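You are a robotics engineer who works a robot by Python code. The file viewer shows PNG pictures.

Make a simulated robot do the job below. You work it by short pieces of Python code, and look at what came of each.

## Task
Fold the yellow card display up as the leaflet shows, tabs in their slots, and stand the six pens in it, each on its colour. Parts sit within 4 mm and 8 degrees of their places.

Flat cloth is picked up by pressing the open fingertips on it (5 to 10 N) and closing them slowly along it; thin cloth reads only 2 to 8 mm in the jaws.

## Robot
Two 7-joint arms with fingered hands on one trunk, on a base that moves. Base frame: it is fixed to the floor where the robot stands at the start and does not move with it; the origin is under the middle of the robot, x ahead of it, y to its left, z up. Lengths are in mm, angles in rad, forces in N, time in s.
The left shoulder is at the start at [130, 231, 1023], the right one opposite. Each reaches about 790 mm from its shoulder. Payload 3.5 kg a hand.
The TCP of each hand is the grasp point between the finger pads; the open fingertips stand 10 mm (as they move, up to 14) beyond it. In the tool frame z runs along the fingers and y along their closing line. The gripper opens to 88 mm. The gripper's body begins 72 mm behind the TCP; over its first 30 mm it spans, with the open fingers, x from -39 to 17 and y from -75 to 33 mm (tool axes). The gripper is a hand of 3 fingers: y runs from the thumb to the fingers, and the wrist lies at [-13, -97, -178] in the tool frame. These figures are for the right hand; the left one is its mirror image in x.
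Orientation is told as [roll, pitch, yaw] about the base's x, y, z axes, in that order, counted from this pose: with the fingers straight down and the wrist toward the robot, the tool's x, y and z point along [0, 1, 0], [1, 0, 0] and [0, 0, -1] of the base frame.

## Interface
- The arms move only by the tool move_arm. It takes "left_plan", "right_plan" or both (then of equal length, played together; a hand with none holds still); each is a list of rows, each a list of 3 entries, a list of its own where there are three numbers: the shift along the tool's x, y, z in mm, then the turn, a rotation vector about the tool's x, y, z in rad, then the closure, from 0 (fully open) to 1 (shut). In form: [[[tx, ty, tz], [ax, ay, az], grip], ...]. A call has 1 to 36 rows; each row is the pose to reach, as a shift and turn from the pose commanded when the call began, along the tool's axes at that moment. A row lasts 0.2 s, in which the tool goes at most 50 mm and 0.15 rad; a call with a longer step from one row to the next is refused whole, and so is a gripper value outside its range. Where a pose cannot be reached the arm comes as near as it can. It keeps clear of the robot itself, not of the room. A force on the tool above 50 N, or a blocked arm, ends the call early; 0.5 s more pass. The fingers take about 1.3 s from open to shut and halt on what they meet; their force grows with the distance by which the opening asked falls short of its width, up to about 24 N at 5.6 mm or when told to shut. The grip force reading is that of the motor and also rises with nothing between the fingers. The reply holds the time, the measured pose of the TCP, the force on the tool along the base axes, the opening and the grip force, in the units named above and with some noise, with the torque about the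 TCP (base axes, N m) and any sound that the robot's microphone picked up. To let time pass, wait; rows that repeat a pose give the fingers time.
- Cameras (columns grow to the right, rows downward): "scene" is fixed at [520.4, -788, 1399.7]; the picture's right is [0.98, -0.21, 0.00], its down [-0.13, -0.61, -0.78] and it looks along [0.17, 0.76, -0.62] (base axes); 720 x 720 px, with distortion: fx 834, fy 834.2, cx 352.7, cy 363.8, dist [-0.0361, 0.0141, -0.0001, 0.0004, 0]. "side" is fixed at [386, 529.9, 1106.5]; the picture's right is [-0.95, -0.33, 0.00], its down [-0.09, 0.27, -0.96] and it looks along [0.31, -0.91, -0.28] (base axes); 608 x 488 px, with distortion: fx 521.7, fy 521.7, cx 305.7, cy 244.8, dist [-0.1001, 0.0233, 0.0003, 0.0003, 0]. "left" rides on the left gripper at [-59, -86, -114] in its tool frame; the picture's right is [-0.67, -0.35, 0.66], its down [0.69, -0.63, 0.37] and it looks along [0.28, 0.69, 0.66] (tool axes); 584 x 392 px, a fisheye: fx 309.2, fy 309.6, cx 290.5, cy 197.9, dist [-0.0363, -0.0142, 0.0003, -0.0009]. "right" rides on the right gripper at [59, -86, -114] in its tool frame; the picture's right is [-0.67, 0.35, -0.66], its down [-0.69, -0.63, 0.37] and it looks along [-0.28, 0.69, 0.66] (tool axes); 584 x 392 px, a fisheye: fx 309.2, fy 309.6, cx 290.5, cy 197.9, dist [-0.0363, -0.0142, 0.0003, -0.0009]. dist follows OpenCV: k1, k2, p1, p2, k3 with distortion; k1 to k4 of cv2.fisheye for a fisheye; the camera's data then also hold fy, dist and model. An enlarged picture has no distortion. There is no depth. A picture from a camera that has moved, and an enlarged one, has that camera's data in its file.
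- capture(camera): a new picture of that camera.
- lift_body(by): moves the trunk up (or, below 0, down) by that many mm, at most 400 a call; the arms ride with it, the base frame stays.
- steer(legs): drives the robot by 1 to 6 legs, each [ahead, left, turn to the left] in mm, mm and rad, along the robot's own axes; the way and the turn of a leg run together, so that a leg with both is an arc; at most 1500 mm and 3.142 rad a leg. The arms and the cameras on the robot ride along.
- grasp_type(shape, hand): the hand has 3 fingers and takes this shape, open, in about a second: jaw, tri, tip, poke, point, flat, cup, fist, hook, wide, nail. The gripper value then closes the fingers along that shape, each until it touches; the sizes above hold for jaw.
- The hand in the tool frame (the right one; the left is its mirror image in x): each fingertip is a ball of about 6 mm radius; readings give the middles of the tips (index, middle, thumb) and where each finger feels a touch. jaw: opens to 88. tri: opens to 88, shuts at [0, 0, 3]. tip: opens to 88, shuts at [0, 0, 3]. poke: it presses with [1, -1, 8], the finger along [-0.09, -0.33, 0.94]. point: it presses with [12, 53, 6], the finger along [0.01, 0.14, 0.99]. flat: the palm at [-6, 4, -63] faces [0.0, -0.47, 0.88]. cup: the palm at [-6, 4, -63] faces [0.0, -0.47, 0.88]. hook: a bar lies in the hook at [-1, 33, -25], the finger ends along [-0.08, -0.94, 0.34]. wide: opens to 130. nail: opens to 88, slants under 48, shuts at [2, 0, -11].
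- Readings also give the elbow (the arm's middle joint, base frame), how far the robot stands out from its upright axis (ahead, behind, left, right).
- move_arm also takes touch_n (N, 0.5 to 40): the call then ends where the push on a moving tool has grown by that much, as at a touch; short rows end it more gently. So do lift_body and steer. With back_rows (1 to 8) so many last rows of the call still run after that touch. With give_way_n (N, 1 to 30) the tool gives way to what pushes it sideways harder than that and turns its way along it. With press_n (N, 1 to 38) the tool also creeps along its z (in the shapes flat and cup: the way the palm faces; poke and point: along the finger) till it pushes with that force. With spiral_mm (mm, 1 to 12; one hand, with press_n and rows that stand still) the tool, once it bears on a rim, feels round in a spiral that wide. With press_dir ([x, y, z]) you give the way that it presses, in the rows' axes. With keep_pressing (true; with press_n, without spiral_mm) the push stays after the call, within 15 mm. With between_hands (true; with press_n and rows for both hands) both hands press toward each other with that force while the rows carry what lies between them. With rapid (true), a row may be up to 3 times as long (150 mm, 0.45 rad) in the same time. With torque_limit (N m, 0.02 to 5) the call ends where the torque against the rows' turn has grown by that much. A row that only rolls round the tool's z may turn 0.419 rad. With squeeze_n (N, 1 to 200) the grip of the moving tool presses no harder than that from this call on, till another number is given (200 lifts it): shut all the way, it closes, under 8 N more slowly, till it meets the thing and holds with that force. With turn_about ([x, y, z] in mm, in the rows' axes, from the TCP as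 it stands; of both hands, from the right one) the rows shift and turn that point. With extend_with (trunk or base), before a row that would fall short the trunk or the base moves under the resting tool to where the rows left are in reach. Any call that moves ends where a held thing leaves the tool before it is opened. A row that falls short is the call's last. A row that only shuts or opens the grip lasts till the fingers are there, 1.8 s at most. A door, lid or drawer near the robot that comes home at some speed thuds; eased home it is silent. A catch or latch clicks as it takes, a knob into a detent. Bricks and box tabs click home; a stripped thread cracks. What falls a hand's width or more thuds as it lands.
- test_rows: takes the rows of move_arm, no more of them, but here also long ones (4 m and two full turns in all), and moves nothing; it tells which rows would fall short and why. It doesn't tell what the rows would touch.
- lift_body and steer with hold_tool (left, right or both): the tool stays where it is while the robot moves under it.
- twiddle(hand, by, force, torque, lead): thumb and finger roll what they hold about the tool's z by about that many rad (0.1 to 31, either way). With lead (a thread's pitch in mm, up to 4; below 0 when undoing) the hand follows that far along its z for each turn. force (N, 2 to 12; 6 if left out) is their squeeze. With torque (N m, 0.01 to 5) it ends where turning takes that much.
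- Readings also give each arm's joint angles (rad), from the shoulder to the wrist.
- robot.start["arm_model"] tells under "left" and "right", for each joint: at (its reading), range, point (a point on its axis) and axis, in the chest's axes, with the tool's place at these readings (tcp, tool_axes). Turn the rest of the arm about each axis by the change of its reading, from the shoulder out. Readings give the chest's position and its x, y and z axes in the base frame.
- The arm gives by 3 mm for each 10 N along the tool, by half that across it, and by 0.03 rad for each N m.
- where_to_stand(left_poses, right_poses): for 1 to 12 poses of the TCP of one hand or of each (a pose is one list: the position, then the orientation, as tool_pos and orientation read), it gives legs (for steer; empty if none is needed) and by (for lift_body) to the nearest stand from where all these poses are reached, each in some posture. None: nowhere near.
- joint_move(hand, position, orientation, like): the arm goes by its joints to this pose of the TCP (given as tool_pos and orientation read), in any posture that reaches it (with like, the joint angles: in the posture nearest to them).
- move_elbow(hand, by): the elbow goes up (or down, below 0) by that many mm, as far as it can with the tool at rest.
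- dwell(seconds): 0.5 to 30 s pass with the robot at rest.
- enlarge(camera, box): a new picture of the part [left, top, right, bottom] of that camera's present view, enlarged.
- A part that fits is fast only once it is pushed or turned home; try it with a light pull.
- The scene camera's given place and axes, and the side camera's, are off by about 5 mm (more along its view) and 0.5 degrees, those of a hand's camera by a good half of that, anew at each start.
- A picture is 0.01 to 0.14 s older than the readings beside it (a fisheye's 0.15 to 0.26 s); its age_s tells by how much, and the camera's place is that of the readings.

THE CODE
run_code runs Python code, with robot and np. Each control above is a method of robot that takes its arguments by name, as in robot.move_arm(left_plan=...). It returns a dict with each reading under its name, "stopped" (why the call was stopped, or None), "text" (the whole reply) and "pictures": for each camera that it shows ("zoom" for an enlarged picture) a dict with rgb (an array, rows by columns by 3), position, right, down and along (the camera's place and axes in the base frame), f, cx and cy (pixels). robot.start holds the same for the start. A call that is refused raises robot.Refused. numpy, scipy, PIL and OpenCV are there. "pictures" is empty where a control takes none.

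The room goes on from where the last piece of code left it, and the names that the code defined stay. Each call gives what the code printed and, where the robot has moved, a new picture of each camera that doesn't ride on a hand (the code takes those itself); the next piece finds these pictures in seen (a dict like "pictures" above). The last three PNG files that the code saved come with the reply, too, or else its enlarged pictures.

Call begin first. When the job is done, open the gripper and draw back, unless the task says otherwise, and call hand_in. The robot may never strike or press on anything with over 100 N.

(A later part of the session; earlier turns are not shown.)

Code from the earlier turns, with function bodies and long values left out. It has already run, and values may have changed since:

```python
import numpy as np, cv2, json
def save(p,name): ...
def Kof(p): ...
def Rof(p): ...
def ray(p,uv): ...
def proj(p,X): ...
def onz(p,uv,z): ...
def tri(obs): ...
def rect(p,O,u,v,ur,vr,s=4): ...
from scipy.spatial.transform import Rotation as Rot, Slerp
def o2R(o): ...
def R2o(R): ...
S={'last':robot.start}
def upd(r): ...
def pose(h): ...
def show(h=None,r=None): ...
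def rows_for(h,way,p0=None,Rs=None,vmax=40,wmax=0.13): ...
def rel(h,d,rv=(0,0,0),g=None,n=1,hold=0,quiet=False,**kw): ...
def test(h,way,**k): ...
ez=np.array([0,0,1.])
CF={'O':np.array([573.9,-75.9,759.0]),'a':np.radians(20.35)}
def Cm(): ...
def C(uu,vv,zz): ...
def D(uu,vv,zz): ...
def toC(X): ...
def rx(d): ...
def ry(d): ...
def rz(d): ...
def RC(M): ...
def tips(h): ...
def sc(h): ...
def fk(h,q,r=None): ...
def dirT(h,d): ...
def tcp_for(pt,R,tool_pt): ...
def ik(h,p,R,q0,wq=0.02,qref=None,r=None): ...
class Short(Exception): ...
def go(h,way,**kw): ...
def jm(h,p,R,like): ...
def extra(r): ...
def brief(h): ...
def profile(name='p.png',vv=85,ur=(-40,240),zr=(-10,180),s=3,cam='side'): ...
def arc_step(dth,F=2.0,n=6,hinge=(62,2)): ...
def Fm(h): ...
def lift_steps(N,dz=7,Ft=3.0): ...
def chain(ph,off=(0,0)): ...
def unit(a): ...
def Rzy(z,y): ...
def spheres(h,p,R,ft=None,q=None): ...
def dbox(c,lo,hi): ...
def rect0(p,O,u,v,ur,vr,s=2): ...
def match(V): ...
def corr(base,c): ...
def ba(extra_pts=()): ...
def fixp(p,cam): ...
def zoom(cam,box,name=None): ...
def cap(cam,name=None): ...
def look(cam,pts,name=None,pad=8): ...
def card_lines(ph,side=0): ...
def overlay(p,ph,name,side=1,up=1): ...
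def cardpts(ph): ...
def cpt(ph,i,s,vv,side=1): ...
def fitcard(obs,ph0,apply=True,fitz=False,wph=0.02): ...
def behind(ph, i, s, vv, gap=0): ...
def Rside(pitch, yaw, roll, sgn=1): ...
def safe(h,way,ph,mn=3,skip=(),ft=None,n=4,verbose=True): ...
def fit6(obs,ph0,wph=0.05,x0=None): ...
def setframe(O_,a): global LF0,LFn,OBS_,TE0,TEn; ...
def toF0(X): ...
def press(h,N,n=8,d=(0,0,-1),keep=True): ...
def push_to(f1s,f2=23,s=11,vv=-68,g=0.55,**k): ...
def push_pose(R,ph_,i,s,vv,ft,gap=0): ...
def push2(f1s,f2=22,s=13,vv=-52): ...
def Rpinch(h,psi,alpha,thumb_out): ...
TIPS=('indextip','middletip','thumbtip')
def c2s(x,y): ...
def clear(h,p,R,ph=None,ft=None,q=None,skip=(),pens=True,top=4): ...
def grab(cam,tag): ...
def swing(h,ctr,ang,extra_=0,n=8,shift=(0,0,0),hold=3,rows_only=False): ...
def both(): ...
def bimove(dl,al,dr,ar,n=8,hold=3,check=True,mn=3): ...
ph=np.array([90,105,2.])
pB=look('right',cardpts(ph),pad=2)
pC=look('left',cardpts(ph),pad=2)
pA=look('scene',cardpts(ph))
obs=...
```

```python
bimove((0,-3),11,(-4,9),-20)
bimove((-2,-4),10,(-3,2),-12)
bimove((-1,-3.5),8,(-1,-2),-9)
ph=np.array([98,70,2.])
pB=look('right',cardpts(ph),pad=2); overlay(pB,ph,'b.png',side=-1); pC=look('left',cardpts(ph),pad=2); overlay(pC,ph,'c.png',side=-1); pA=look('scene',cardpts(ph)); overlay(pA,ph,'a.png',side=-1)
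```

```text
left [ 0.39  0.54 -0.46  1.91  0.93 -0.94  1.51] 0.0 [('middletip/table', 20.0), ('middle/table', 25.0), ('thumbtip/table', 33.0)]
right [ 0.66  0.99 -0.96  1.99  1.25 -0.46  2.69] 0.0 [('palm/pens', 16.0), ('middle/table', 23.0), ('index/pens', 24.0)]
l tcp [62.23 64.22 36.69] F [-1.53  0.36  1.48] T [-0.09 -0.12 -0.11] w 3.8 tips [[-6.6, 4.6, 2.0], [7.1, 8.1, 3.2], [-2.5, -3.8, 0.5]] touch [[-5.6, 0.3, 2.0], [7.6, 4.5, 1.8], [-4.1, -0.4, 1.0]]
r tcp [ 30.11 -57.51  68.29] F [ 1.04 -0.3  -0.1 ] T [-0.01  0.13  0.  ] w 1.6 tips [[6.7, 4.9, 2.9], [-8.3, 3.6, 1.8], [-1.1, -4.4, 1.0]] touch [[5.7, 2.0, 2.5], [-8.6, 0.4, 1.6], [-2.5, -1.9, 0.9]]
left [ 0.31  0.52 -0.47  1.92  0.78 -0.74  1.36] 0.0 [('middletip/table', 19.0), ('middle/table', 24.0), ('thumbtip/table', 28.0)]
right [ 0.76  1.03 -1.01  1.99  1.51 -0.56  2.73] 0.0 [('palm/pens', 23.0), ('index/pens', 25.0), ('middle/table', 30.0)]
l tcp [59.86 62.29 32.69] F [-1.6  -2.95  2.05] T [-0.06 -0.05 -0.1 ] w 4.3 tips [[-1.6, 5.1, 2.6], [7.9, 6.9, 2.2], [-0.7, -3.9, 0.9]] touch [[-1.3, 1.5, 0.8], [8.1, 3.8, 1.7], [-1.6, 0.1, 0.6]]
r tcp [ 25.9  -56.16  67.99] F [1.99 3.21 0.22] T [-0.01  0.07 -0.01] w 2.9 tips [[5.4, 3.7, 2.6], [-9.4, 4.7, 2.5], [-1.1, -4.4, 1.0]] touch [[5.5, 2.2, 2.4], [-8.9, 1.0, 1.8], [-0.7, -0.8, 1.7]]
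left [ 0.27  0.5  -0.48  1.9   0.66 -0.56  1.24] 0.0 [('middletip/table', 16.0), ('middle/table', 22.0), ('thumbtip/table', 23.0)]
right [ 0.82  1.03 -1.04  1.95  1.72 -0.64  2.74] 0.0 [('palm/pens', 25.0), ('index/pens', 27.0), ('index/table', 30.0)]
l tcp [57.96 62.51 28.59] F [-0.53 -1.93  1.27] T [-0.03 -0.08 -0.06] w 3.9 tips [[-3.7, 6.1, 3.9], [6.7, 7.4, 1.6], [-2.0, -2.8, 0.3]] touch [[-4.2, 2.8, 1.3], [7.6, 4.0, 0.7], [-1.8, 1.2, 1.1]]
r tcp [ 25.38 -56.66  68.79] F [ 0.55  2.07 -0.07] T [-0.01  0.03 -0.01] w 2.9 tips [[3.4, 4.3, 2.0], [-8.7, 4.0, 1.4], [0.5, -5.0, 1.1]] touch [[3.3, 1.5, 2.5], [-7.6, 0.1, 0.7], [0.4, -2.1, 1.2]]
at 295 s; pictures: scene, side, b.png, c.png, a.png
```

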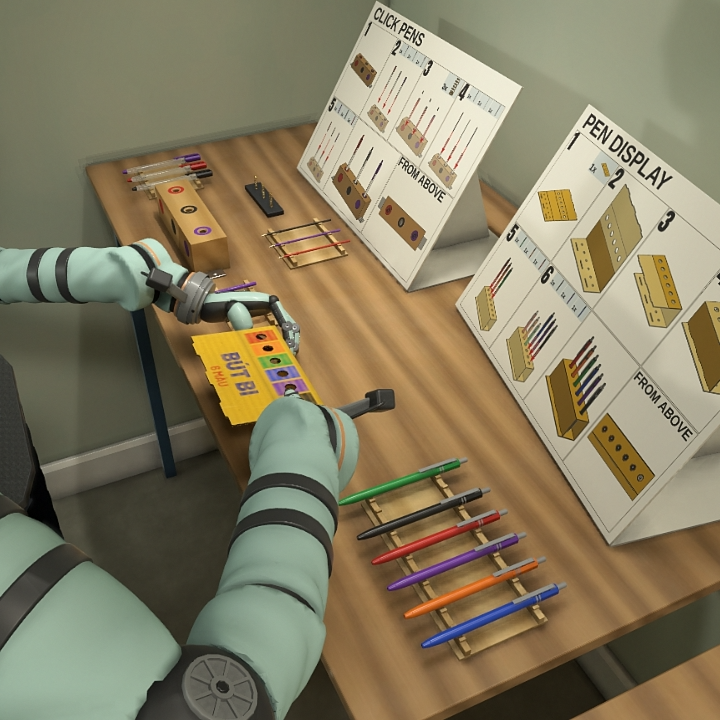

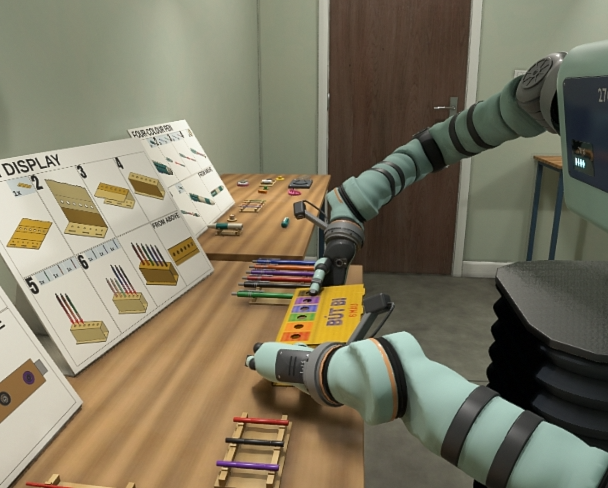

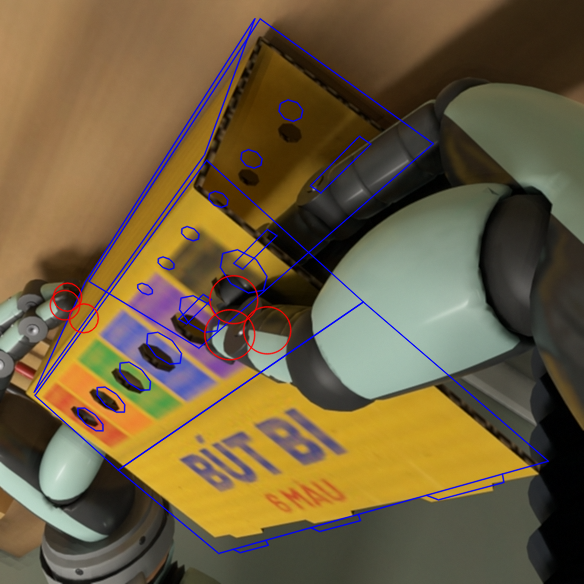

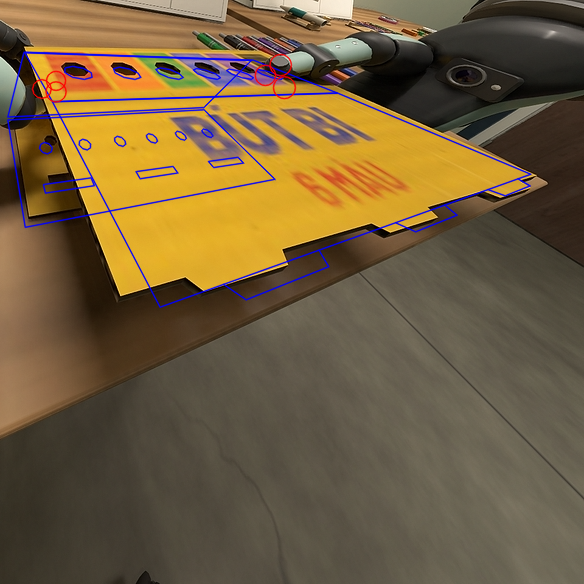

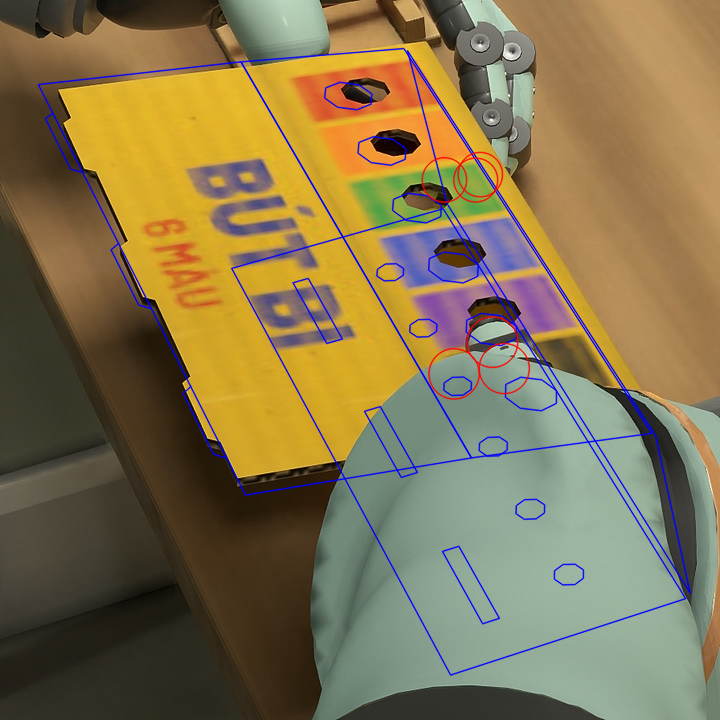

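```python
for g in (0.93,0.85,0.72): rel('right',(0,0,0),g=g,n=1,hold=2,quiet=True)
zr=pose('right')[1][:,2]; rel('right',-zr*55,n=6,quiet=True); both()
for g in (0.93,0.85,0.72): rel('left',(0,0,0),g=g,n=1,hold=2,quiet=True)
zl=pose('left')[1][:,2]; rel('left',-zl*50,n=6,hold=2,quiet=True); both()
pB=look('right',cardpts(ph),pad=2); overlay(pB,ph,'b.png',side=-1); pC=look('left',cardpts(ph),pad=2); overlay(pC,ph,'c.png',side=-1); pA=look('scene',cardpts(ph)); overlay(pA,ph,'a.png',side=-1)
```

```text
l tcp [58.02 62.8  27.99] F [-0.01  1.33  0.2 ] T [ 0.01 -0.03  0.02] w 3.4 tips [[-8.4, 6.9, 2.7], [10.1, 6.8, 1.5], [-3.2, -1.7, 0.2]] touch [[-8.3, 4.6, 2.4], [9.4, 2.5, 0.8], [-3.1, 1.7, 0.6]]
r tcp [  11.71 -109.97   67.09] F [0.54 0.6  0.2 ] T [ 0.02 -0.05  0.01] w 23.8 tips [[4.5, 17.6, 3.6], [-8.7, 17.7, 3.0], [0.1, -19.5, 3.0]] touch None
l tcp [ 48.89 104.26  55.49] F [-0.12  0.05  0.09] T [-0.02  0.    0.  ] w 25.7 tips [[-4.9, 18.3, 3.6], [8.8, 17.3, 2.9], [0.5, -19.0, 1.0]] touch None
r tcp [  13.47 -109.44   68.39] F [-0.17 -0.28 -0.1 ] T [ 0.    0.02 -0.01] w 23.8 tips [[4.5, 17.6, 3.6], [-8.7, 17.7, 3.0], [0.1, -19.5, 3.0]] touch None
at 305 s; pictures: scene, side, b.png, c.png, a.png
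```

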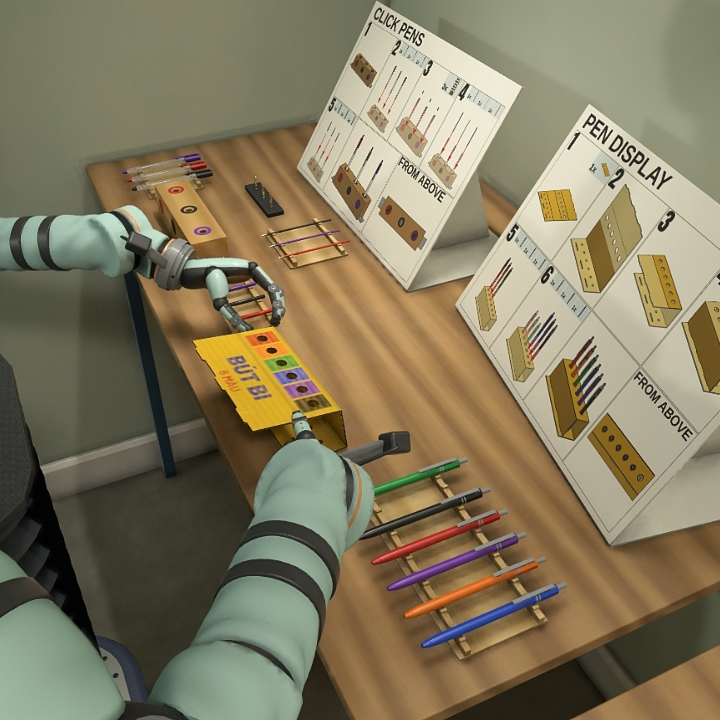

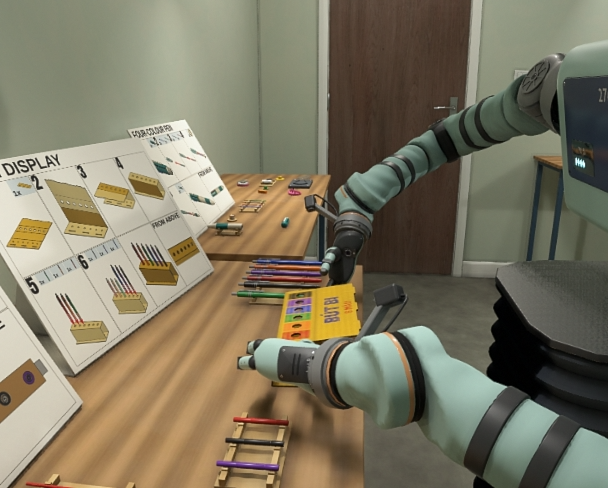

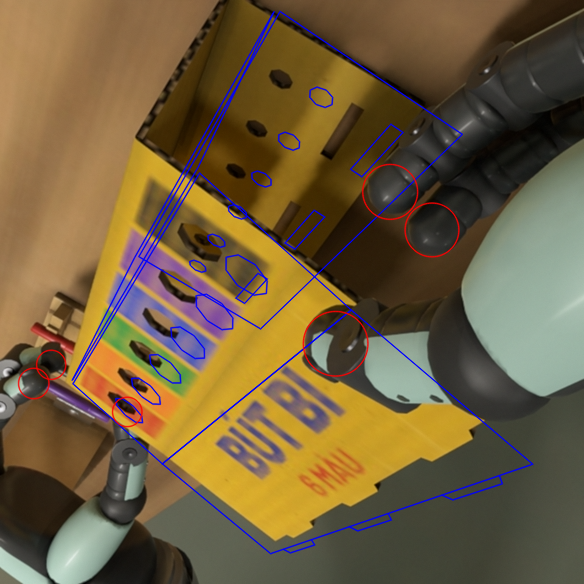

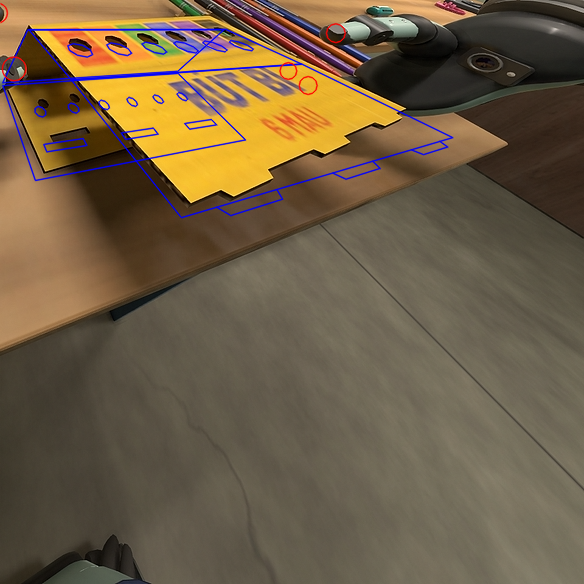

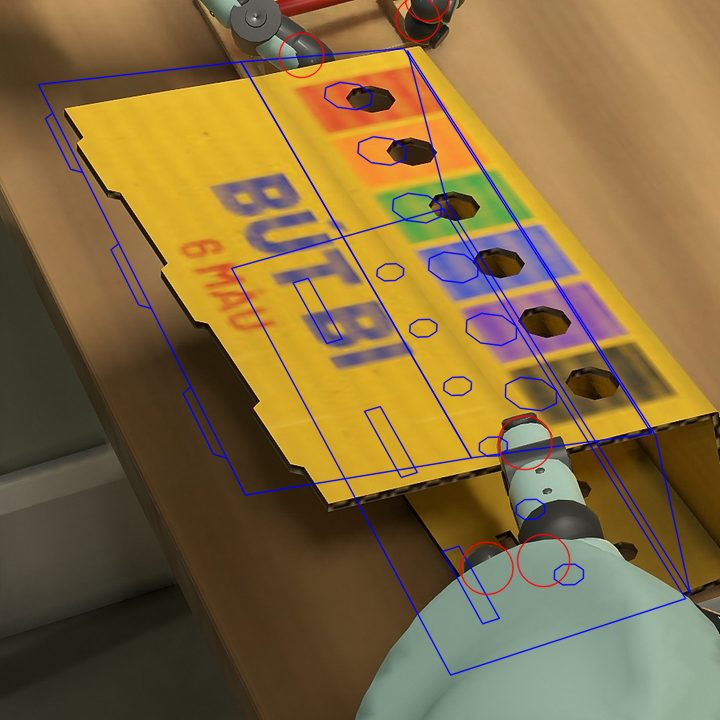

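```python
obs=[(pB,(2,0,-85,-1),(134,141)),(pB,(3,54.5,85,-1),(277,541)),(pB,(2,23,-65,-1),(199,238)),(pB,(2,23,65,-1),(121,404)),(pB,(0,39,-65,1),(281,79)),(pB,(0,39,-39,1),(257,129)),
(pC,(3,54.5,85,-1),(191,203)),(pC,(3,54.5,-85,-1),(406,111)),(pC,(2,23,65,-1),(81,45)),(pC,(0,0,85,1),(45,172)),(pC,(0,39,65,1),(42,104)),
(pA,(3,54.5,85,-1),(65,108)),(pA,(3,54.5,-85,-1),(329,504)),(pA,(2,0,-85,-1),(716,412)),(pA,(2,23,65,-1),(370,98)),(pA,(2,23,-65,-1),(592,384)),(pA,(2,0,85,-1),(420,47))]
ph=fitcard(obs,np.array([98,70,2.]),fitz=True); setframe(CF['O'],CF['a']); print(chain(ph))
overlay(pA,ph,'a.png',side=-1)
```

```text
shift [ 7.77 -5.41  1.33] yaw 16.85 ph [95.8  76.93 -2.06] res [1.09 0.96 0.22 1.02 0.69 0.71 0.16 0.99 0.71 0.24 1.03 1.49 1.19 0.53 0.67 0.45 1.66]
[[  0.     1.25]
 [ 62.     1.25]
 [ 56.34  56.96]
 [ 10.71  62.78]
 [-43.07  71.61]]
at 305 s; pictures: a.png
```

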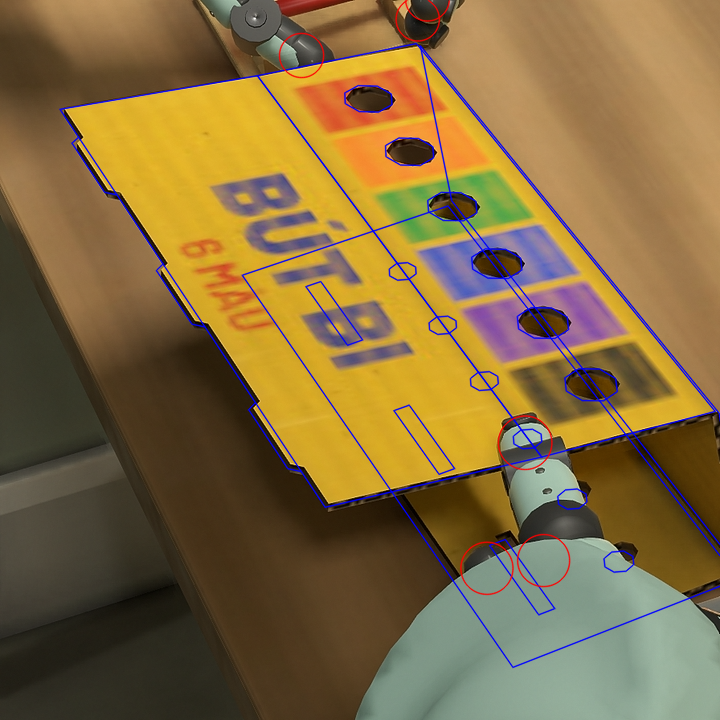

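```python
ph=np.array([96.5,76,-1.])
def tiltx(R,deg): return R@Rot.from_euler('x',deg,degrees=True).as_matrix()   # z toward -y for deg>0
RLt=tiltx(Rpinch('left',170,4,True),-9); print(RLt.T@Cm())
pLt=C(*cpt(ph,2,20,55,0))+ez*1.0
ftl=np.array([[-5,18,3],[9,18,3],[0,-19,3.]]); zl=RLt[:,2]
wayL=[(C(45,135,95),pose('left')[1],0.72),(pLt-zl*75+ez*30,RLt,0.72),(pLt-zl*48,RLt,0.72)]
print(safe('left',wayL,ph,ft=ftl,n=6)); 
q=np.array([0.9,1.0,-1.0,1.8,1.8,-0.8,2.6])
for p_,R_ in [(pLt-zl*48,RLt),(pLt,RLt),(pLt+ez*12,Cm()@ry(22)@Cm().T@RLt)]:
    q,e,ea,pts=ik('left',p_,R_,q); print(q,round(e,1),clear('left',p_,R_,(96.5,76,100),q=q,ft=ftl))
# right pusher
def Rfront(pitch,yaw,roll):
    z=np.array([np.cos(np.radians(yaw))*np.cos(np.radians(pitch)),np.sin(np.radians(yaw))*np.cos(np.radians(pitch)),-np.sin(np.radians(pitch))])
    up=unit(ez-z*(z@ez)); rt=np.cross(z,up)
    return Rzy(z,-(up*np.cos(np.radians(roll))+rt*np.sin(np.radians(roll))))
RF=Rfront(38,45,35); q=np.array(S['last']['right_joint angles']); ftc=np.array([[4.6,6.7,2.9],[-8.9,6.7,3],[0.2,-8.3,2.4]])
for f3 in (0,30,60,85,102):
    ph_=(96.5,76,f3); p_=push_pose(RF,ph_,3,40,45,ftc)+ez*12; q,e,ea,pts=ik('right',p_,RF,q)
    print(f3,toC(p_),q,round(e,1),toC(pts[5]),clear('right',p_-ez*12,RF,ph_,q=q,ft=ftc,skip=TIPS))
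```

```text
[[-0.98 -0.07  0.17]
 [-0.18  0.16 -0.97]
 [ 0.04 -0.99 -0.17]]
worst ('middletip/p2', 11.0) q [ 0.63  0.84 -0.56  1.83  1.95 -1.42  2.87]
True
[ 0.92  1.08 -1.03  1.84  2.08 -0.98  2.68] 0.0 [('middletip/p2', 11.0), ('middletip/p3', 13.0), ('indextip/p2', 13.0), ('indextip/p1', 20.0)]
[ 0.98  0.96 -1.08  1.8   1.97 -0.95  2.79] 0.0 [('middle/p3', 1.0), ('middletip/p3', 5.0), ('middle/p2', 7.0), ('index/p2', 7.0)]
[ 1.06  0.89 -1.09  1.6   2.43 -1.26  2.88] 0.0 [('middle/p2', -8.0), ('middletip/p2', -7.0), ('index/p2', -5.0), ('middle/p3', -2.0)]
0 [-27.56  45.    95.61] [ 2.11  0.62 -2.27  2.12  2.81  0.19  2.95] 4.9 [-78.59 -81.84 245.62] [('index/p3', 3.0), ('middle/p3', 9.0), ('thumb/p3', 24.0), ('thumb/p2', 43.0)]
30 [-32.28  45.    72.58] [ 2.07  0.58 -2.28  2.09  2.81  0.21  2.95] 4.2 [-80.46 -78.25 226.58] [('index/p3', 8.0), ('middle/p3', 16.0), ('thumb/p3', 20.0), ('thumb/p2', 34.0)]
60 [-23.08  45.    49.9 ] [ 2.01  0.54 -2.28  2.02  2.81  0.18  2.95] 3.7 [-69.67 -75.83 206.36] [('thumb/p3', 11.0), ('index/p3', 11.0), ('middle/p3', 19.0), ('thumb/p2', 23.0)]
85 [-12.25  45.    38.87] [ 1.98  0.53 -2.27  1.96  2.81  0.14  2.95] 3.6 [-58.67 -75.19 195.9 ] [('thumb/p3', 7.0), ('indextip/table', 12.0), ('thumb/p2', 17.0), ('index/table', 17.0)]
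102 [-2.01 45.   33.82] [ 1.95  0.53 -2.26  1.91  2.81  0.11  2.95] 3.6 [-48.82 -75.28 190.67] [('thumb/p3', 3.0), ('indextip/table', 7.0), ('thumb/p2', 9.0), ('index/table', 12.0)]
at 305 s; pictures: none, as the robot has not moved
```

```python
for prm in [(30,35,40),(28,25,60),(30,45,20),(25,30,80)]:
    RF=Rfront(*prm); q=np.array([0.7,0.6,-0.5,1.9,1.6,-1.0,-0.2]); print(prm)
    for f3 in (0,60,102):
        ph_=(96.5,76,f3); p_=push_pose(RF,ph_,3,40,45,ftc)+ez*12; q,e,ea,pts=ik('right',p_,RF,q)
        print('  ',f3,q,round(e,1),'wr',toC(pts[5]),'el',toC(pts[3]),clear('right',p_-ez*12,RF,ph_,q=q,ft=ftc,skip=TIPS,top=3))
```

```text
(30, 35, 40)
   0 [ 0.98  0.63 -0.99  2.15  1.39 -1.42 -1.43] 0.0 wr [-89.92 -62.66 256.1 ] el [-155.02 -335.66  194.2 ] [('index/p3', 1.0), ('middle/p3', 9.0), ('thumb/p3', 22.0)]
   60 [ 0.89  0.61 -1.02  2.06  1.29 -1.33 -1.56] 0.0 wr [-85.39 -62.7  210.14] el [-173.73 -333.25  170.18] [('index/p3', 11.0), ('thumb/p3', 13.0), ('middle/p3', 18.0)]
   102 [ 0.89  0.58 -1.02  1.96  1.3  -1.27 -1.66] 0.0 wr [-64.06 -62.7  194.09] el [-172.73 -327.4   167.23] [('thumb/p3', 6.0), ('indextip/table', 7.0), ('index/table', 10.0)]
(28, 25, 60)
   0 [ 0.83  0.65 -0.96  2.21  1.09 -1.18 -1.12] 0.0 wr [-111.89  -79.76  231.31] el [-189.51 -348.52  165.43] [('index/p3', 1.0), ('middle/p3', 12.0), ('thumb/p3', 18.0)]
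   60 [ 0.75  0.63 -1.    2.11  1.01 -1.05 -1.25] 0.0 wr [-107.41  -79.78  185.89] el [-207.74 -346.39  147.8 ] [('thumb/p3', 13.0), ('index/p3', 13.0), ('middle/p3', 18.0)]
   102 [ 0.78  0.61 -1.    2.    1.04 -0.98 -1.34] 0.0 wr [-85.19 -79.79 169.87] el [-201.98 -341.57  149.21] [('indextip/table', 8.0), ('thumb/p3', 8.0), ('index/table', 11.0)]
(30, 45, 20)
   0 [ 1.08  0.62 -1.05  2.13  1.48 -1.6  -1.72] 0.0 wr [-87.91 -45.09 266.87] el [-134.8  -323.59  213.68] [('index/p3', 0.0), ('middle/p3', 4.0), ('thumb/p3', 24.0)]
   60 [ 0.99  0.59 -1.08  2.05  1.36 -1.52 -1.83] 0.0 wr [-84.54 -45.13 222.35] el [-152.34 -322.22  187.41] [('index/p3', 9.0), ('thumb/p3', 16.0), ('middle/p3', 18.0)]
   102 [ 0.98  0.56 -1.07  1.94  1.35 -1.46 -1.94] 0.0 wr [-61.02 -45.13 205.42] el [-152.96 -316.47  182.7 ] [('thumb/p3', 5.0), ('indextip/table', 7.0), ('index/table', 10.0)]
(25, 30, 80)
   0 [ 0.66  0.67 -0.87  2.18  1.1  -0.83 -1.28] 0.0 wr [-110.1  -109.96  195.81] el [-233.61 -363.67  141.32] [('index/p3', 1.0), ('thumb/p3', 12.0), ('middle/p3', 14.0)]
   60 [ 0.61  0.66 -0.92  2.07  1.09 -0.7  -1.44] 0.0 wr [-106.36 -110.02  152.42] el [-245.26 -360.78  131.84] [('thumb/p3', 12.0), ('index/p3', 16.0), ('middle/p3', 21.0)]
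   102 [ 0.67  0.65 -0.95  1.95  1.17 -0.62 -1.55] 0.0 wr [ -82.77 -110.02  135.72] el [-231.49 -355.94  137.06] [('camera/table', 8.0), ('thumb/p3', 8.0), ('indextip/table', 9.0)]
at 305 s; pictures: none, as the robot has not moved
```

```python
go('left',wayL,vmax=14,wmax=0.1,hold=2,quiet=True); sc('left')
zr=pose('right')[1][:,2]
way=[(pose('right')[0]-zr*30+ez*20,pose('right')[1],0.97),(C(20,-170,170),pose('right')[1],0.97)]
if safe('right',way,ph): go('right',way,vmax=20,quiet=True); sc('right')
RF0=Rfront(45,30,55); pF0=C(-40,-110,190)
Rmid=Rside(40,0,90)
way=[(C(20,-170,180),Rmid,0.97),(pF0,RF0,0.97)]
print(safe('right',way,ph,n=8)); test('right',way,wmax=0.25)
```

```text
left tcp [ 35.04 102.94  66.76] tips [[36.7, 102.6, 47.5], [23.4, 102.2, 51.0], [38.0, 99.0, 85.1]] F [ 0.35  0.16 -0.29] q [0.607, 0.824, -0.52, 1.843, 1.944, -1.457, 2.89] elb [-180.58  455.19  165.46]
worst ('middletip/p3', 16.0) q [ 0.77  1.42 -0.77  2.    2.38 -0.87  2.43]
right tcp [  18.97 -170.86  170.96] tips [[24.3, -169.9, 163.5], [10.8, -165.3, 164.8], [20.1, -168.4, 178.5]] F [ 0.32  0.01 -0.1 ] q [0.771, 1.442, -0.775, 2.025, 2.375, -0.853, 2.426] elb [-285.83 -489.89  323.66]
worst ('indextip/p3', 107.0) q [ 0.86  1.01 -0.43  2.27  2.17 -1.71 -1.23]
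True
right hand would fall short: row 14, 15, 16, 17, 18, 19, 20, 21 (row 14: joint 5, 7 at its end (1 is at the shoulder); short by 2.0 mm and 2.007 rad; another posture of the arm reaches the last pose; with extend_with the robot looks for a place from which the rows are in reach)
right fingertips at the last pose, as now bent (base frame): [[555.0, -202.0, 940.0], [555.0, -190.0, 948.0], [567.0, -201.0, 949.0]]
at 313 s; pictures: scene, side
```

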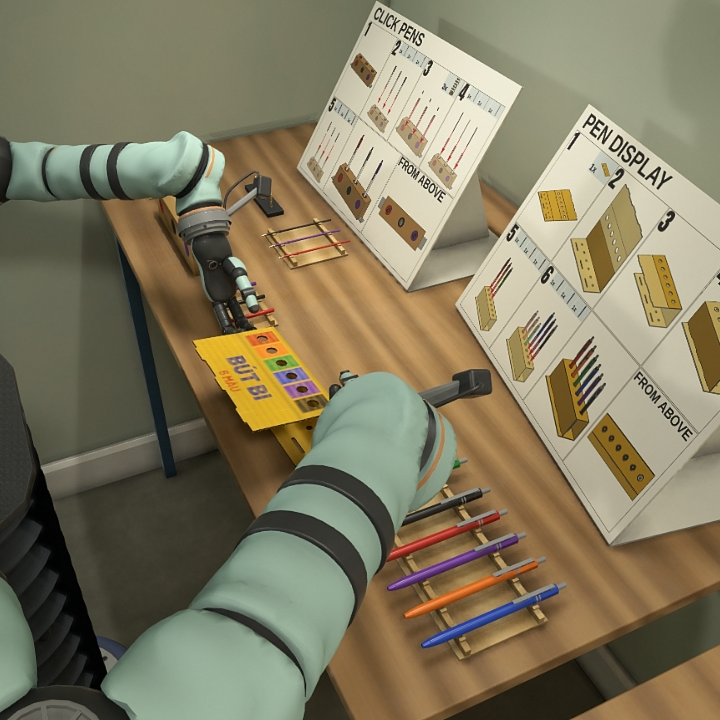

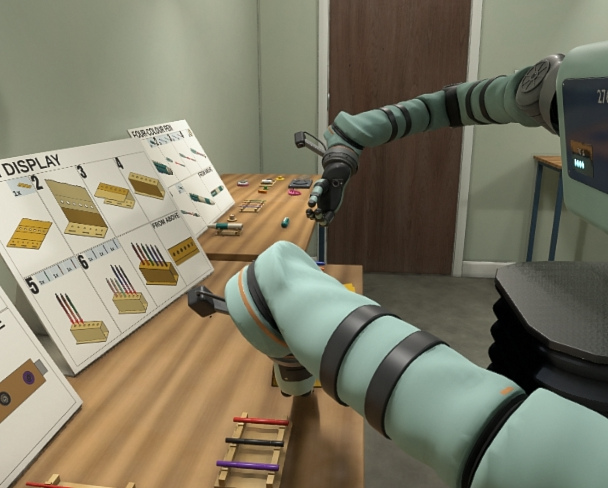

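```python
go('right',way[:1],vmax=20,wmax=0.1,hold=1,quiet=True); sc('right')
r=test('right',way[1:],wmax=0.15)
if 'every row' in r['text']:
    go('right',way[1:],vmax=20,wmax=0.1,hold=1,quiet=True); sc('right')
pB=look('right',cardpts(ph),pad=2); overlay(pB,ph,'b.png',side=-1); pC=look('left',cardpts(ph),pad=2); overlay(pC,ph,'c.png',side=-1)
```

```text
right tcp [  18.29 -170.34  179.26] tips [[25.5, -165.1, 181.5], [24.9, -174.1, 170.4], [10.2, -168.9, 178.2]] F [-0.93  0.39 -0.2 ] q [0.586, 1.417, -0.541, 2.187, 1.531, -0.555, 1.225] elb [-304.28 -496.32  308.86]
every row is in reach
right fingertips at the last pose, as now bent (base frame): [[556.0, -201.0, 941.0], [556.0, -190.0, 949.0], [569.0, -201.0, 950.0]]
right tcp [ -39.63 -109.74  190.26] tips [[-44.6, -109.2, 182.5], [-41.0, -98.2, 190.9], [-32.4, -113.3, 192.3]] F [0.85 0.06 0.3 ] q [0.881, 1.042, -0.464, 2.283, 2.168, -1.665, -1.246] elb [-210.22 -439.66  255.06]
at 323 s; pictures: scene, side, b.png, c.png
```

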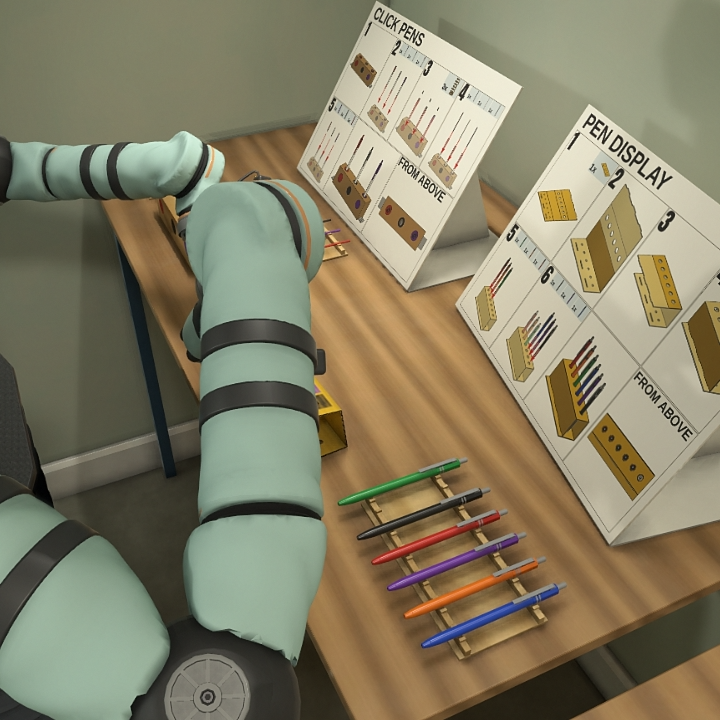

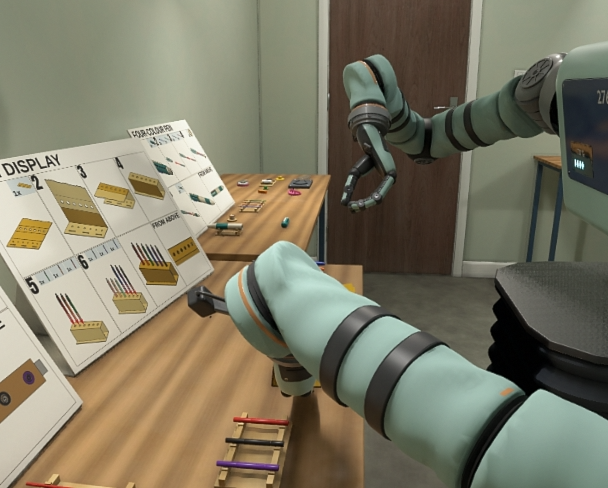

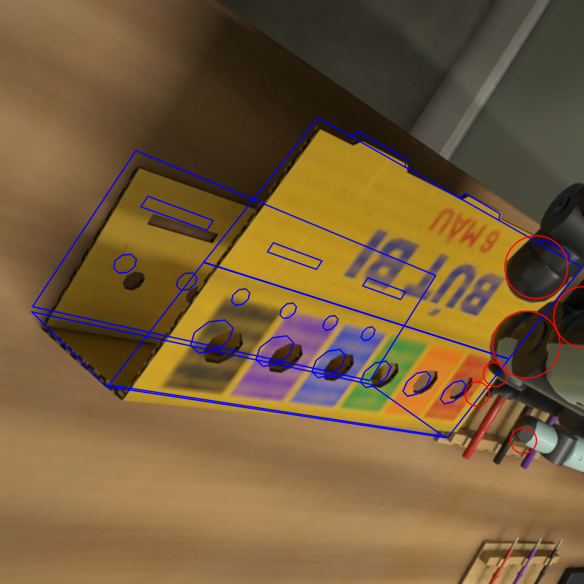

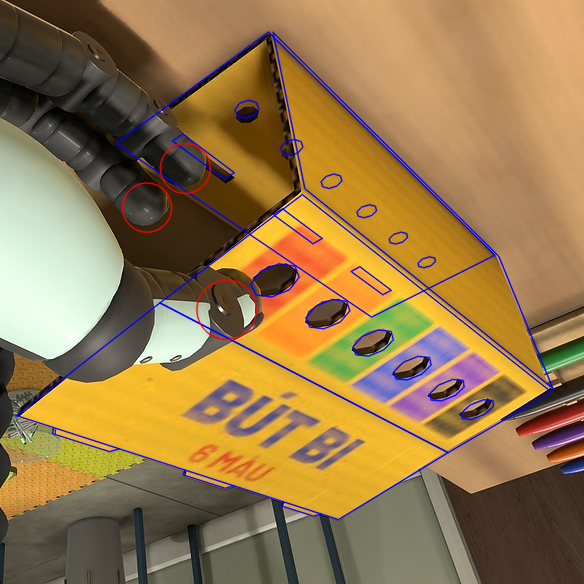

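```python
go('left',[(pLt,RLt,0.72)],vmax=8,hold=2,quiet=True); sc('left')
for g in (0.8,0.87,0.93): rel('left',(0,0,0),g=g,n=1,hold=2,quiet=True)
r=rel('left',(0,0,0),g=1.0,n=1,hold=4,quiet=True); both()
pB=look('right',cardpts(ph),pad=6); overlay(pB,ph,'b.png',side=-1); pC=look('left',cardpts(ph),pad=6); overlay(pC,ph,'c.png',side=-1)
```

```text
left tcp [35.36 54.67 60.36] tips [[37.0, 54.3, 41.1], [23.7, 53.9, 44.6], [38.4, 50.7, 78.7]] F [ 0.51 -0.11 -0.13] q [0.667, 0.709, -0.588, 1.813, 1.834, -1.442, 2.965] elb [-165.46  421.98  152.96]
l tcp [35.33 54.89 60.46] F [ 0.06 -0.02  0.58] T [ 0.02  0.01 -0.03] w 4.3 tips [[-4.3, 4.9, 2.8], [8.3, 7.1, 4.0], [0.0, -3.3, 0.1]] touch [[-4.2, 1.9, 1.1], [8.3, 2.7, 2.4], [0.4, 1.1, 1.6]]
r tcp [ -39.69 -109.94  190.16] F [ 0.06 -0.34 -0.11] T [ 0.   -0.02 -0.02] w 2.4 tips [[5.1, 7.2, 2.6], [-9.2, 6.6, 2.8], [0.1, -8.1, 1.7]] touch None
at 331 s; pictures: scene, side, b.png, c.png
```

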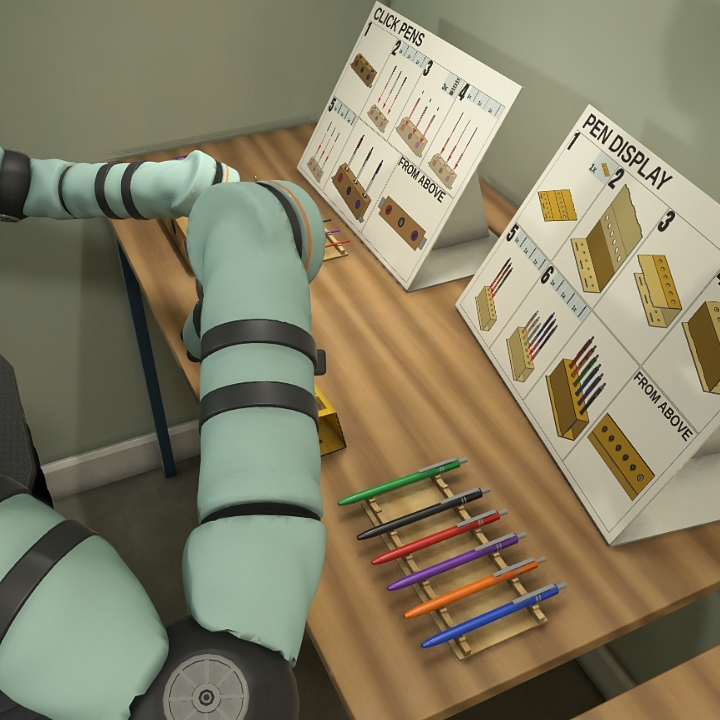

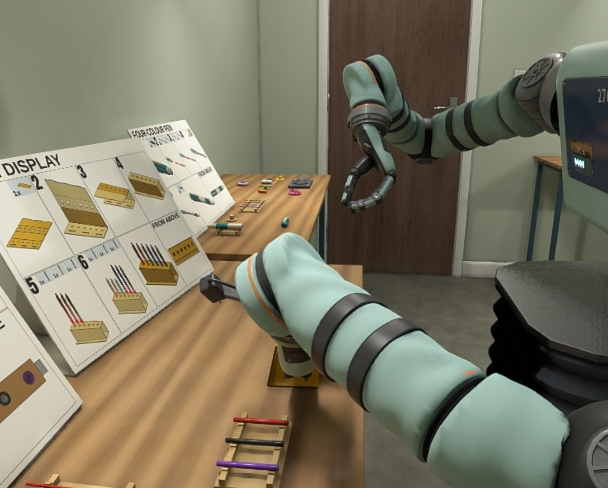

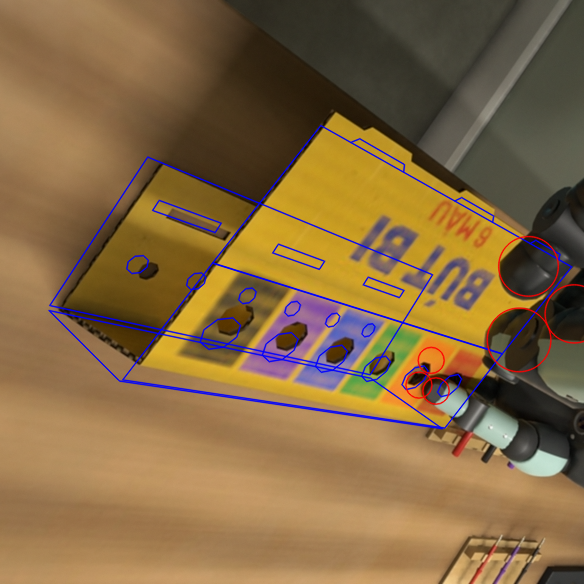

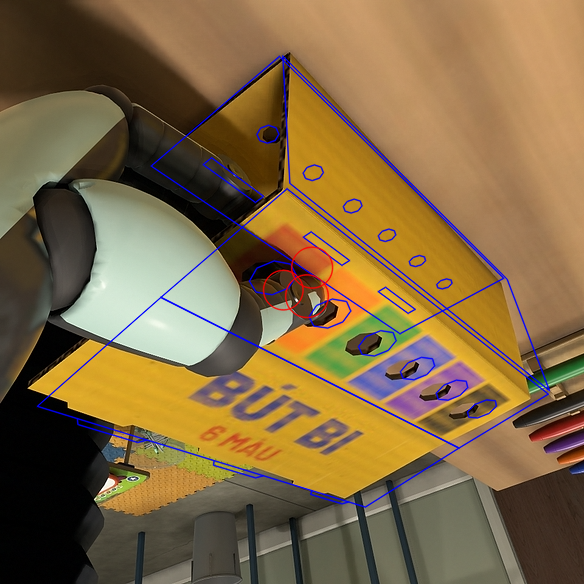

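```python
r=upd(robot.move_elbow(hand='left',by=70)); extra(r); sc('left')
swing('left',(0,0),0,-12,n=6,shift=D(2,0,14)); sc('left'); both()
way=[(C(-30,20,135),RF0,0.97)]
if safe('right',way,ph): go('right',way,vmax=15,hold=4,quiet=True); sc('right')
pB=look('right',cardpts(ph),pad=10); overlay(pB,None,'b.png',side=-1); pC=look('left',cardpts(ph),pad=20); overlay(pC,None,'c.png',side=-1)
```

```text
left tcp [37.18 55.17 61.86] tips [[41.4, 54.3, 55.1], [27.0, 52.6, 55.8], [37.8, 54.6, 65.0]] F [-0.01 -0.73  1.5 ] q [0.887, 0.923, -0.946, 1.827, 1.913, -1.059, 2.857] elb [-128.73  450.45  219.26]
left tcp [38.65 54.83 74.86] tips [[42.2, 53.7, 67.6], [27.9, 52.5, 72.6], [40.6, 52.6, 78.3]] F [ 0.19 -0.   -0.27] q [0.967, 0.911, -0.965, 1.726, 2.189, -1.204, 2.906] elb [-114.81  441.22  233.16]
l tcp [38.65 54.83 74.86] F [ 0.19 -0.   -0.27] T [ 0.01 -0.01 -0.01] w 3.4 tips [[-5.9, 5.1, 2.4], [9.3, 5.8, 2.6], [-0.4, -4.2, 1.6]] touch [[-5.4, 1.5, 2.9], [9.4, 2.3, 1.5], [-2.1, -0.2, 1.0]]
r tcp [ -39.56 -109.87  190.16] F [-0.11  0.15 -0.13] T [ 0.02  0.02 -0.02] w 2.4 tips [[5.1, 7.2, 2.6], [-9.2, 6.6, 2.8], [0.1, -8.1, 1.7]] touch None
worst ('indextip/p3', 50.0) q [ 0.99  0.62 -0.77  2.14  1.76 -1.66 -1.06]
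right tcp [-29.22  19.8  133.56] tips [[-34.2, 20.4, 125.8], [-30.5, 31.4, 134.2], [-22.1, 16.2, 135.6]] F [ 0.17  0.31 -0.08] q [1.0, 0.621, -0.78, 2.154, 1.745, -1.66, -1.033] elb [-148.91 -335.25  201.36]
at 337 s; pictures: scene, side, b.png, c.png
```

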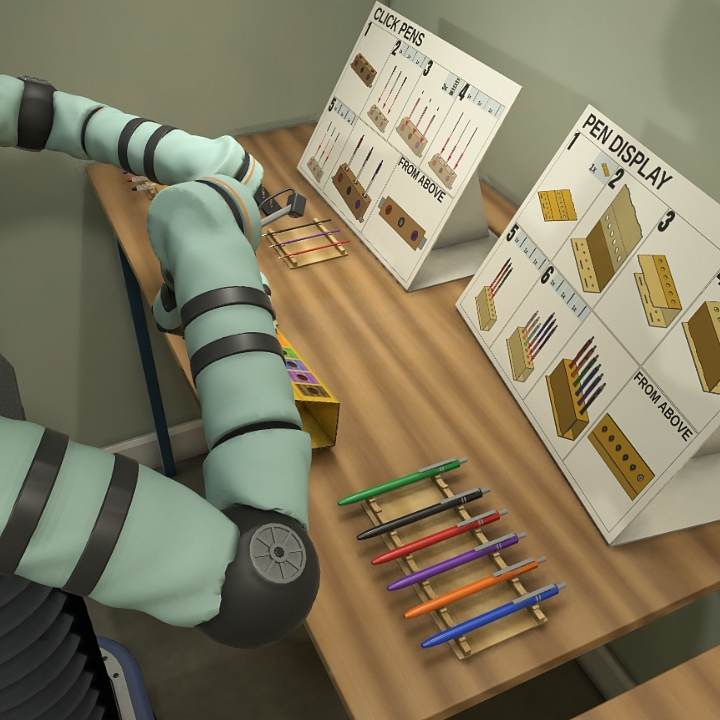

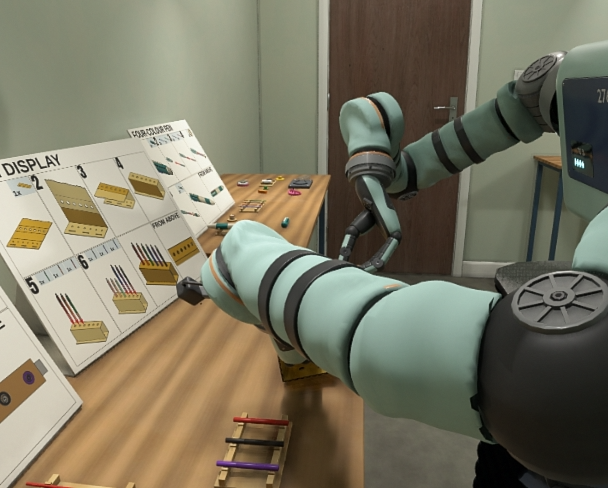

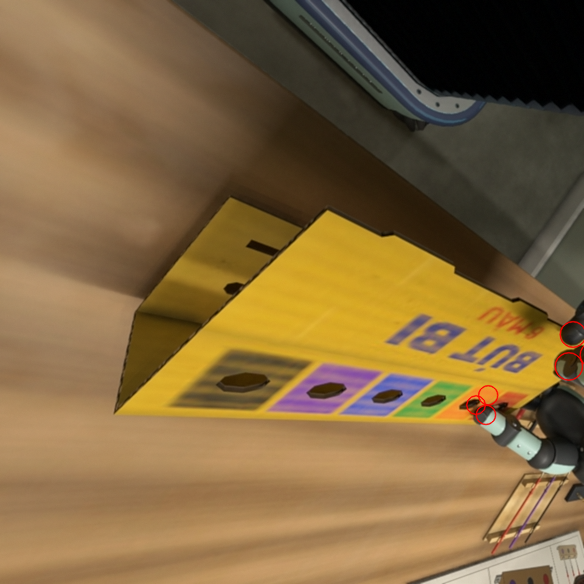

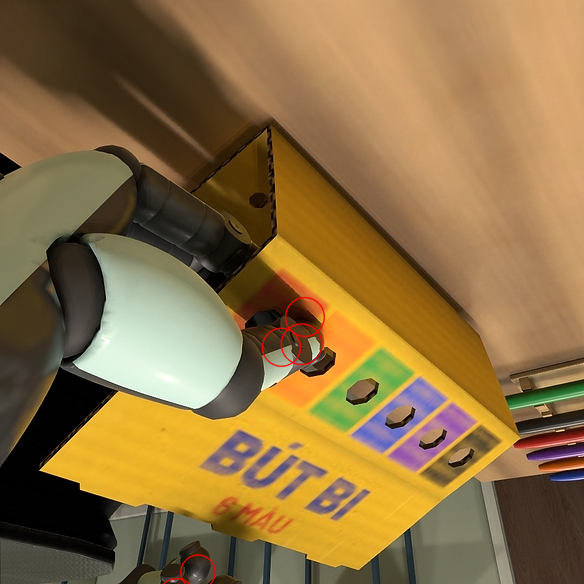

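```python
obs=[(pB,(0,0,-85,1),(231,198)),(pB,(0,62,-85,-1),(134,313)),(pB,(2,0,-85,-1),(114,413)),(pB,(3,54.5,-85,-1),(328,209)),(pB,(2,23,-65,-1),(244,382)),(pB,(2,23,-13,-1),(387,396)),
(pC,(0,62,85,-1),(272,120)),(pC,(2,0,85,-1),(277,235)),(pC,(2,0,-85,-1),(521,438)),(pC,(3,54.5,85,-1),(41,470)),(pC,(3,54.5,-85,-1),(359,569)),(pC,(2,23,13,-1),(363,391)),(pC,(2,23,-65,-1),(461,458))]
O6,M6,ph6=fit6(obs,np.array([96,76,0.]),wph=0.1); print(toC(pB['position']))
def P6(ph_,*spec): return toC(O6+M6@cpt(ph_,*spec))
print('crease3',P6(ph6,3,0,45,0),P6(ph6,3,0,-85,0),'edge',P6(ph6,3,54.5,45,0),'pinch in card',(pose('left')[0]-O6)@M6)
```

```text
O [-11.52   1.45  22.02] pitch,roll,yaw [12.95 -1.28 16.12] ph [96.56 71.13 -2.45] res [0.52 0.76 0.29 0.62 0.32 0.24 0.94 0.03 0.94 1.63 0.34 0.34 1.06]
crease1 ends [49.98 85.34  6.24] [ 47.79 -84.61  10.03]
[ -45.65 -110.96  215.47]
crease3 [14.41 47.51 83.61] [ 12.73 -82.45  86.51] edge [-33.83  48.7  108.95] pinch in card [36.18 53.33 63.66]
at 337 s; pictures: none, as the robot has not moved
```

```python
ftc=np.array(S['last']['right_fingertips'])
def fpose(ctr,psi,R,s=40,vv=46,gap=0):
    d=np.array([np.cos(np.radians(psi)),0,np.sin(np.radians(psi))]); n=np.array([d[2],0,-d[0]]); nb=D(*n)
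    return C(ctr[0],vv,ctr[1])+D(*d)*s+nb*(1.5+6+gap)-nb*((ftc@R.T)@nb).min()
def fR(psi): return Rfront(np.interp(psi,[150,280],[48,30]),30,55)
def fctr(psi): return (np.interp(psi,[152,215],[14.4,12.6]),np.interp(psi,[152,215],[83.6,76]))
def fpush(psis,gap=0,**k):
    way=[(fpose(fctr(a),a,fR(a),gap=gap),fR(a),0.97) for a in psis]
    if not safe('right',way,None,mn=5,verbose=False): print('UNSAFE'); return
    go('right',way,vmax=7,wmax=0.06,hold=3,quiet=True,**k); both()
fpush([152],gap=8)
fpush([152,160,168,176,184,192]); fpush([200,208,216,224])
pB=look('right',cardpts(ph),pad=10); overlay(pB,None,'b.png',side=-1); pC=look('left',cardpts(ph),pad=20); overlay(pC,None,'c.png',side=-1)
```

```text
l tcp [38.71 56.06 73.96] F [-0.08  0.17 -0.13] T [ 0.02 -0.03  0.01] w 3.5 tips [[-4.5, 6.4, 2.1], [9.3, 6.5, 3.1], [0.6, -3.4, 0.1]] touch [[-3.9, 3.0, 1.2], [10.3, 1.8, 2.2], [0.6, 0.1, 1.1]]
r tcp [ -9.21  47.91 124.26] F [ 0.01 -0.01  0.19] T [0.01 0.02 0.01] w 2.4 tips [[5.1, 7.2, 2.6], [-9.2, 6.6, 2.8], [0.1, -8.1, 1.7]] touch None
l tcp [38.55 56.22 73.96] F [ 0.1  -0.13 -1.12] T [ 0.03 -0.09  0.03] w 3.9 tips [[-3.8, 2.7, 0.6], [11.7, 8.6, 3.7], [2.3, -4.3, 0.0]] touch [[-3.0, 1.3, 0.3], [11.7, 6.1, 3.3], [0.7, -0.5, 0.9]]
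r tcp [-29.96  44.27  84.46] F [-0.03  0.08  1.21] T [-0.02 -0.01 -0.02] w 2.5 tips [[5.1, 7.2, 2.6], [-9.2, 6.6, 2.8], [0.1, -8.1, 1.7]] touch [[7.7, 8.4, 9.9], None, None]
l tcp [38.64 56.19 73.96] F [ 1.71  0.31 -2.18] T [ 0.01 -0.14 -0.05] w 4.6 tips [[-2.9, 3.6, 1.5], [6.9, 8.5, 4.0], [1.7, -4.9, 1.3]] touch [[-1.8, 0.3, 1.0], [9.9, 6.8, 2.9], [0.4, -2.4, 1.2]]
r tcp [-24.13  45.22  56.36] F [-1.32 -0.48  2.03] T [-0.02 -0.01 -0.01] w 1.2 tips [[5.1, 7.2, 2.6], [-9.2, 6.6, 2.8], [0.9, -7.5, 2.9]] touch [None, None, [2.8, -10.8, 10.0]]
at 345 s; pictures: scene, side, b.png, c.png
```

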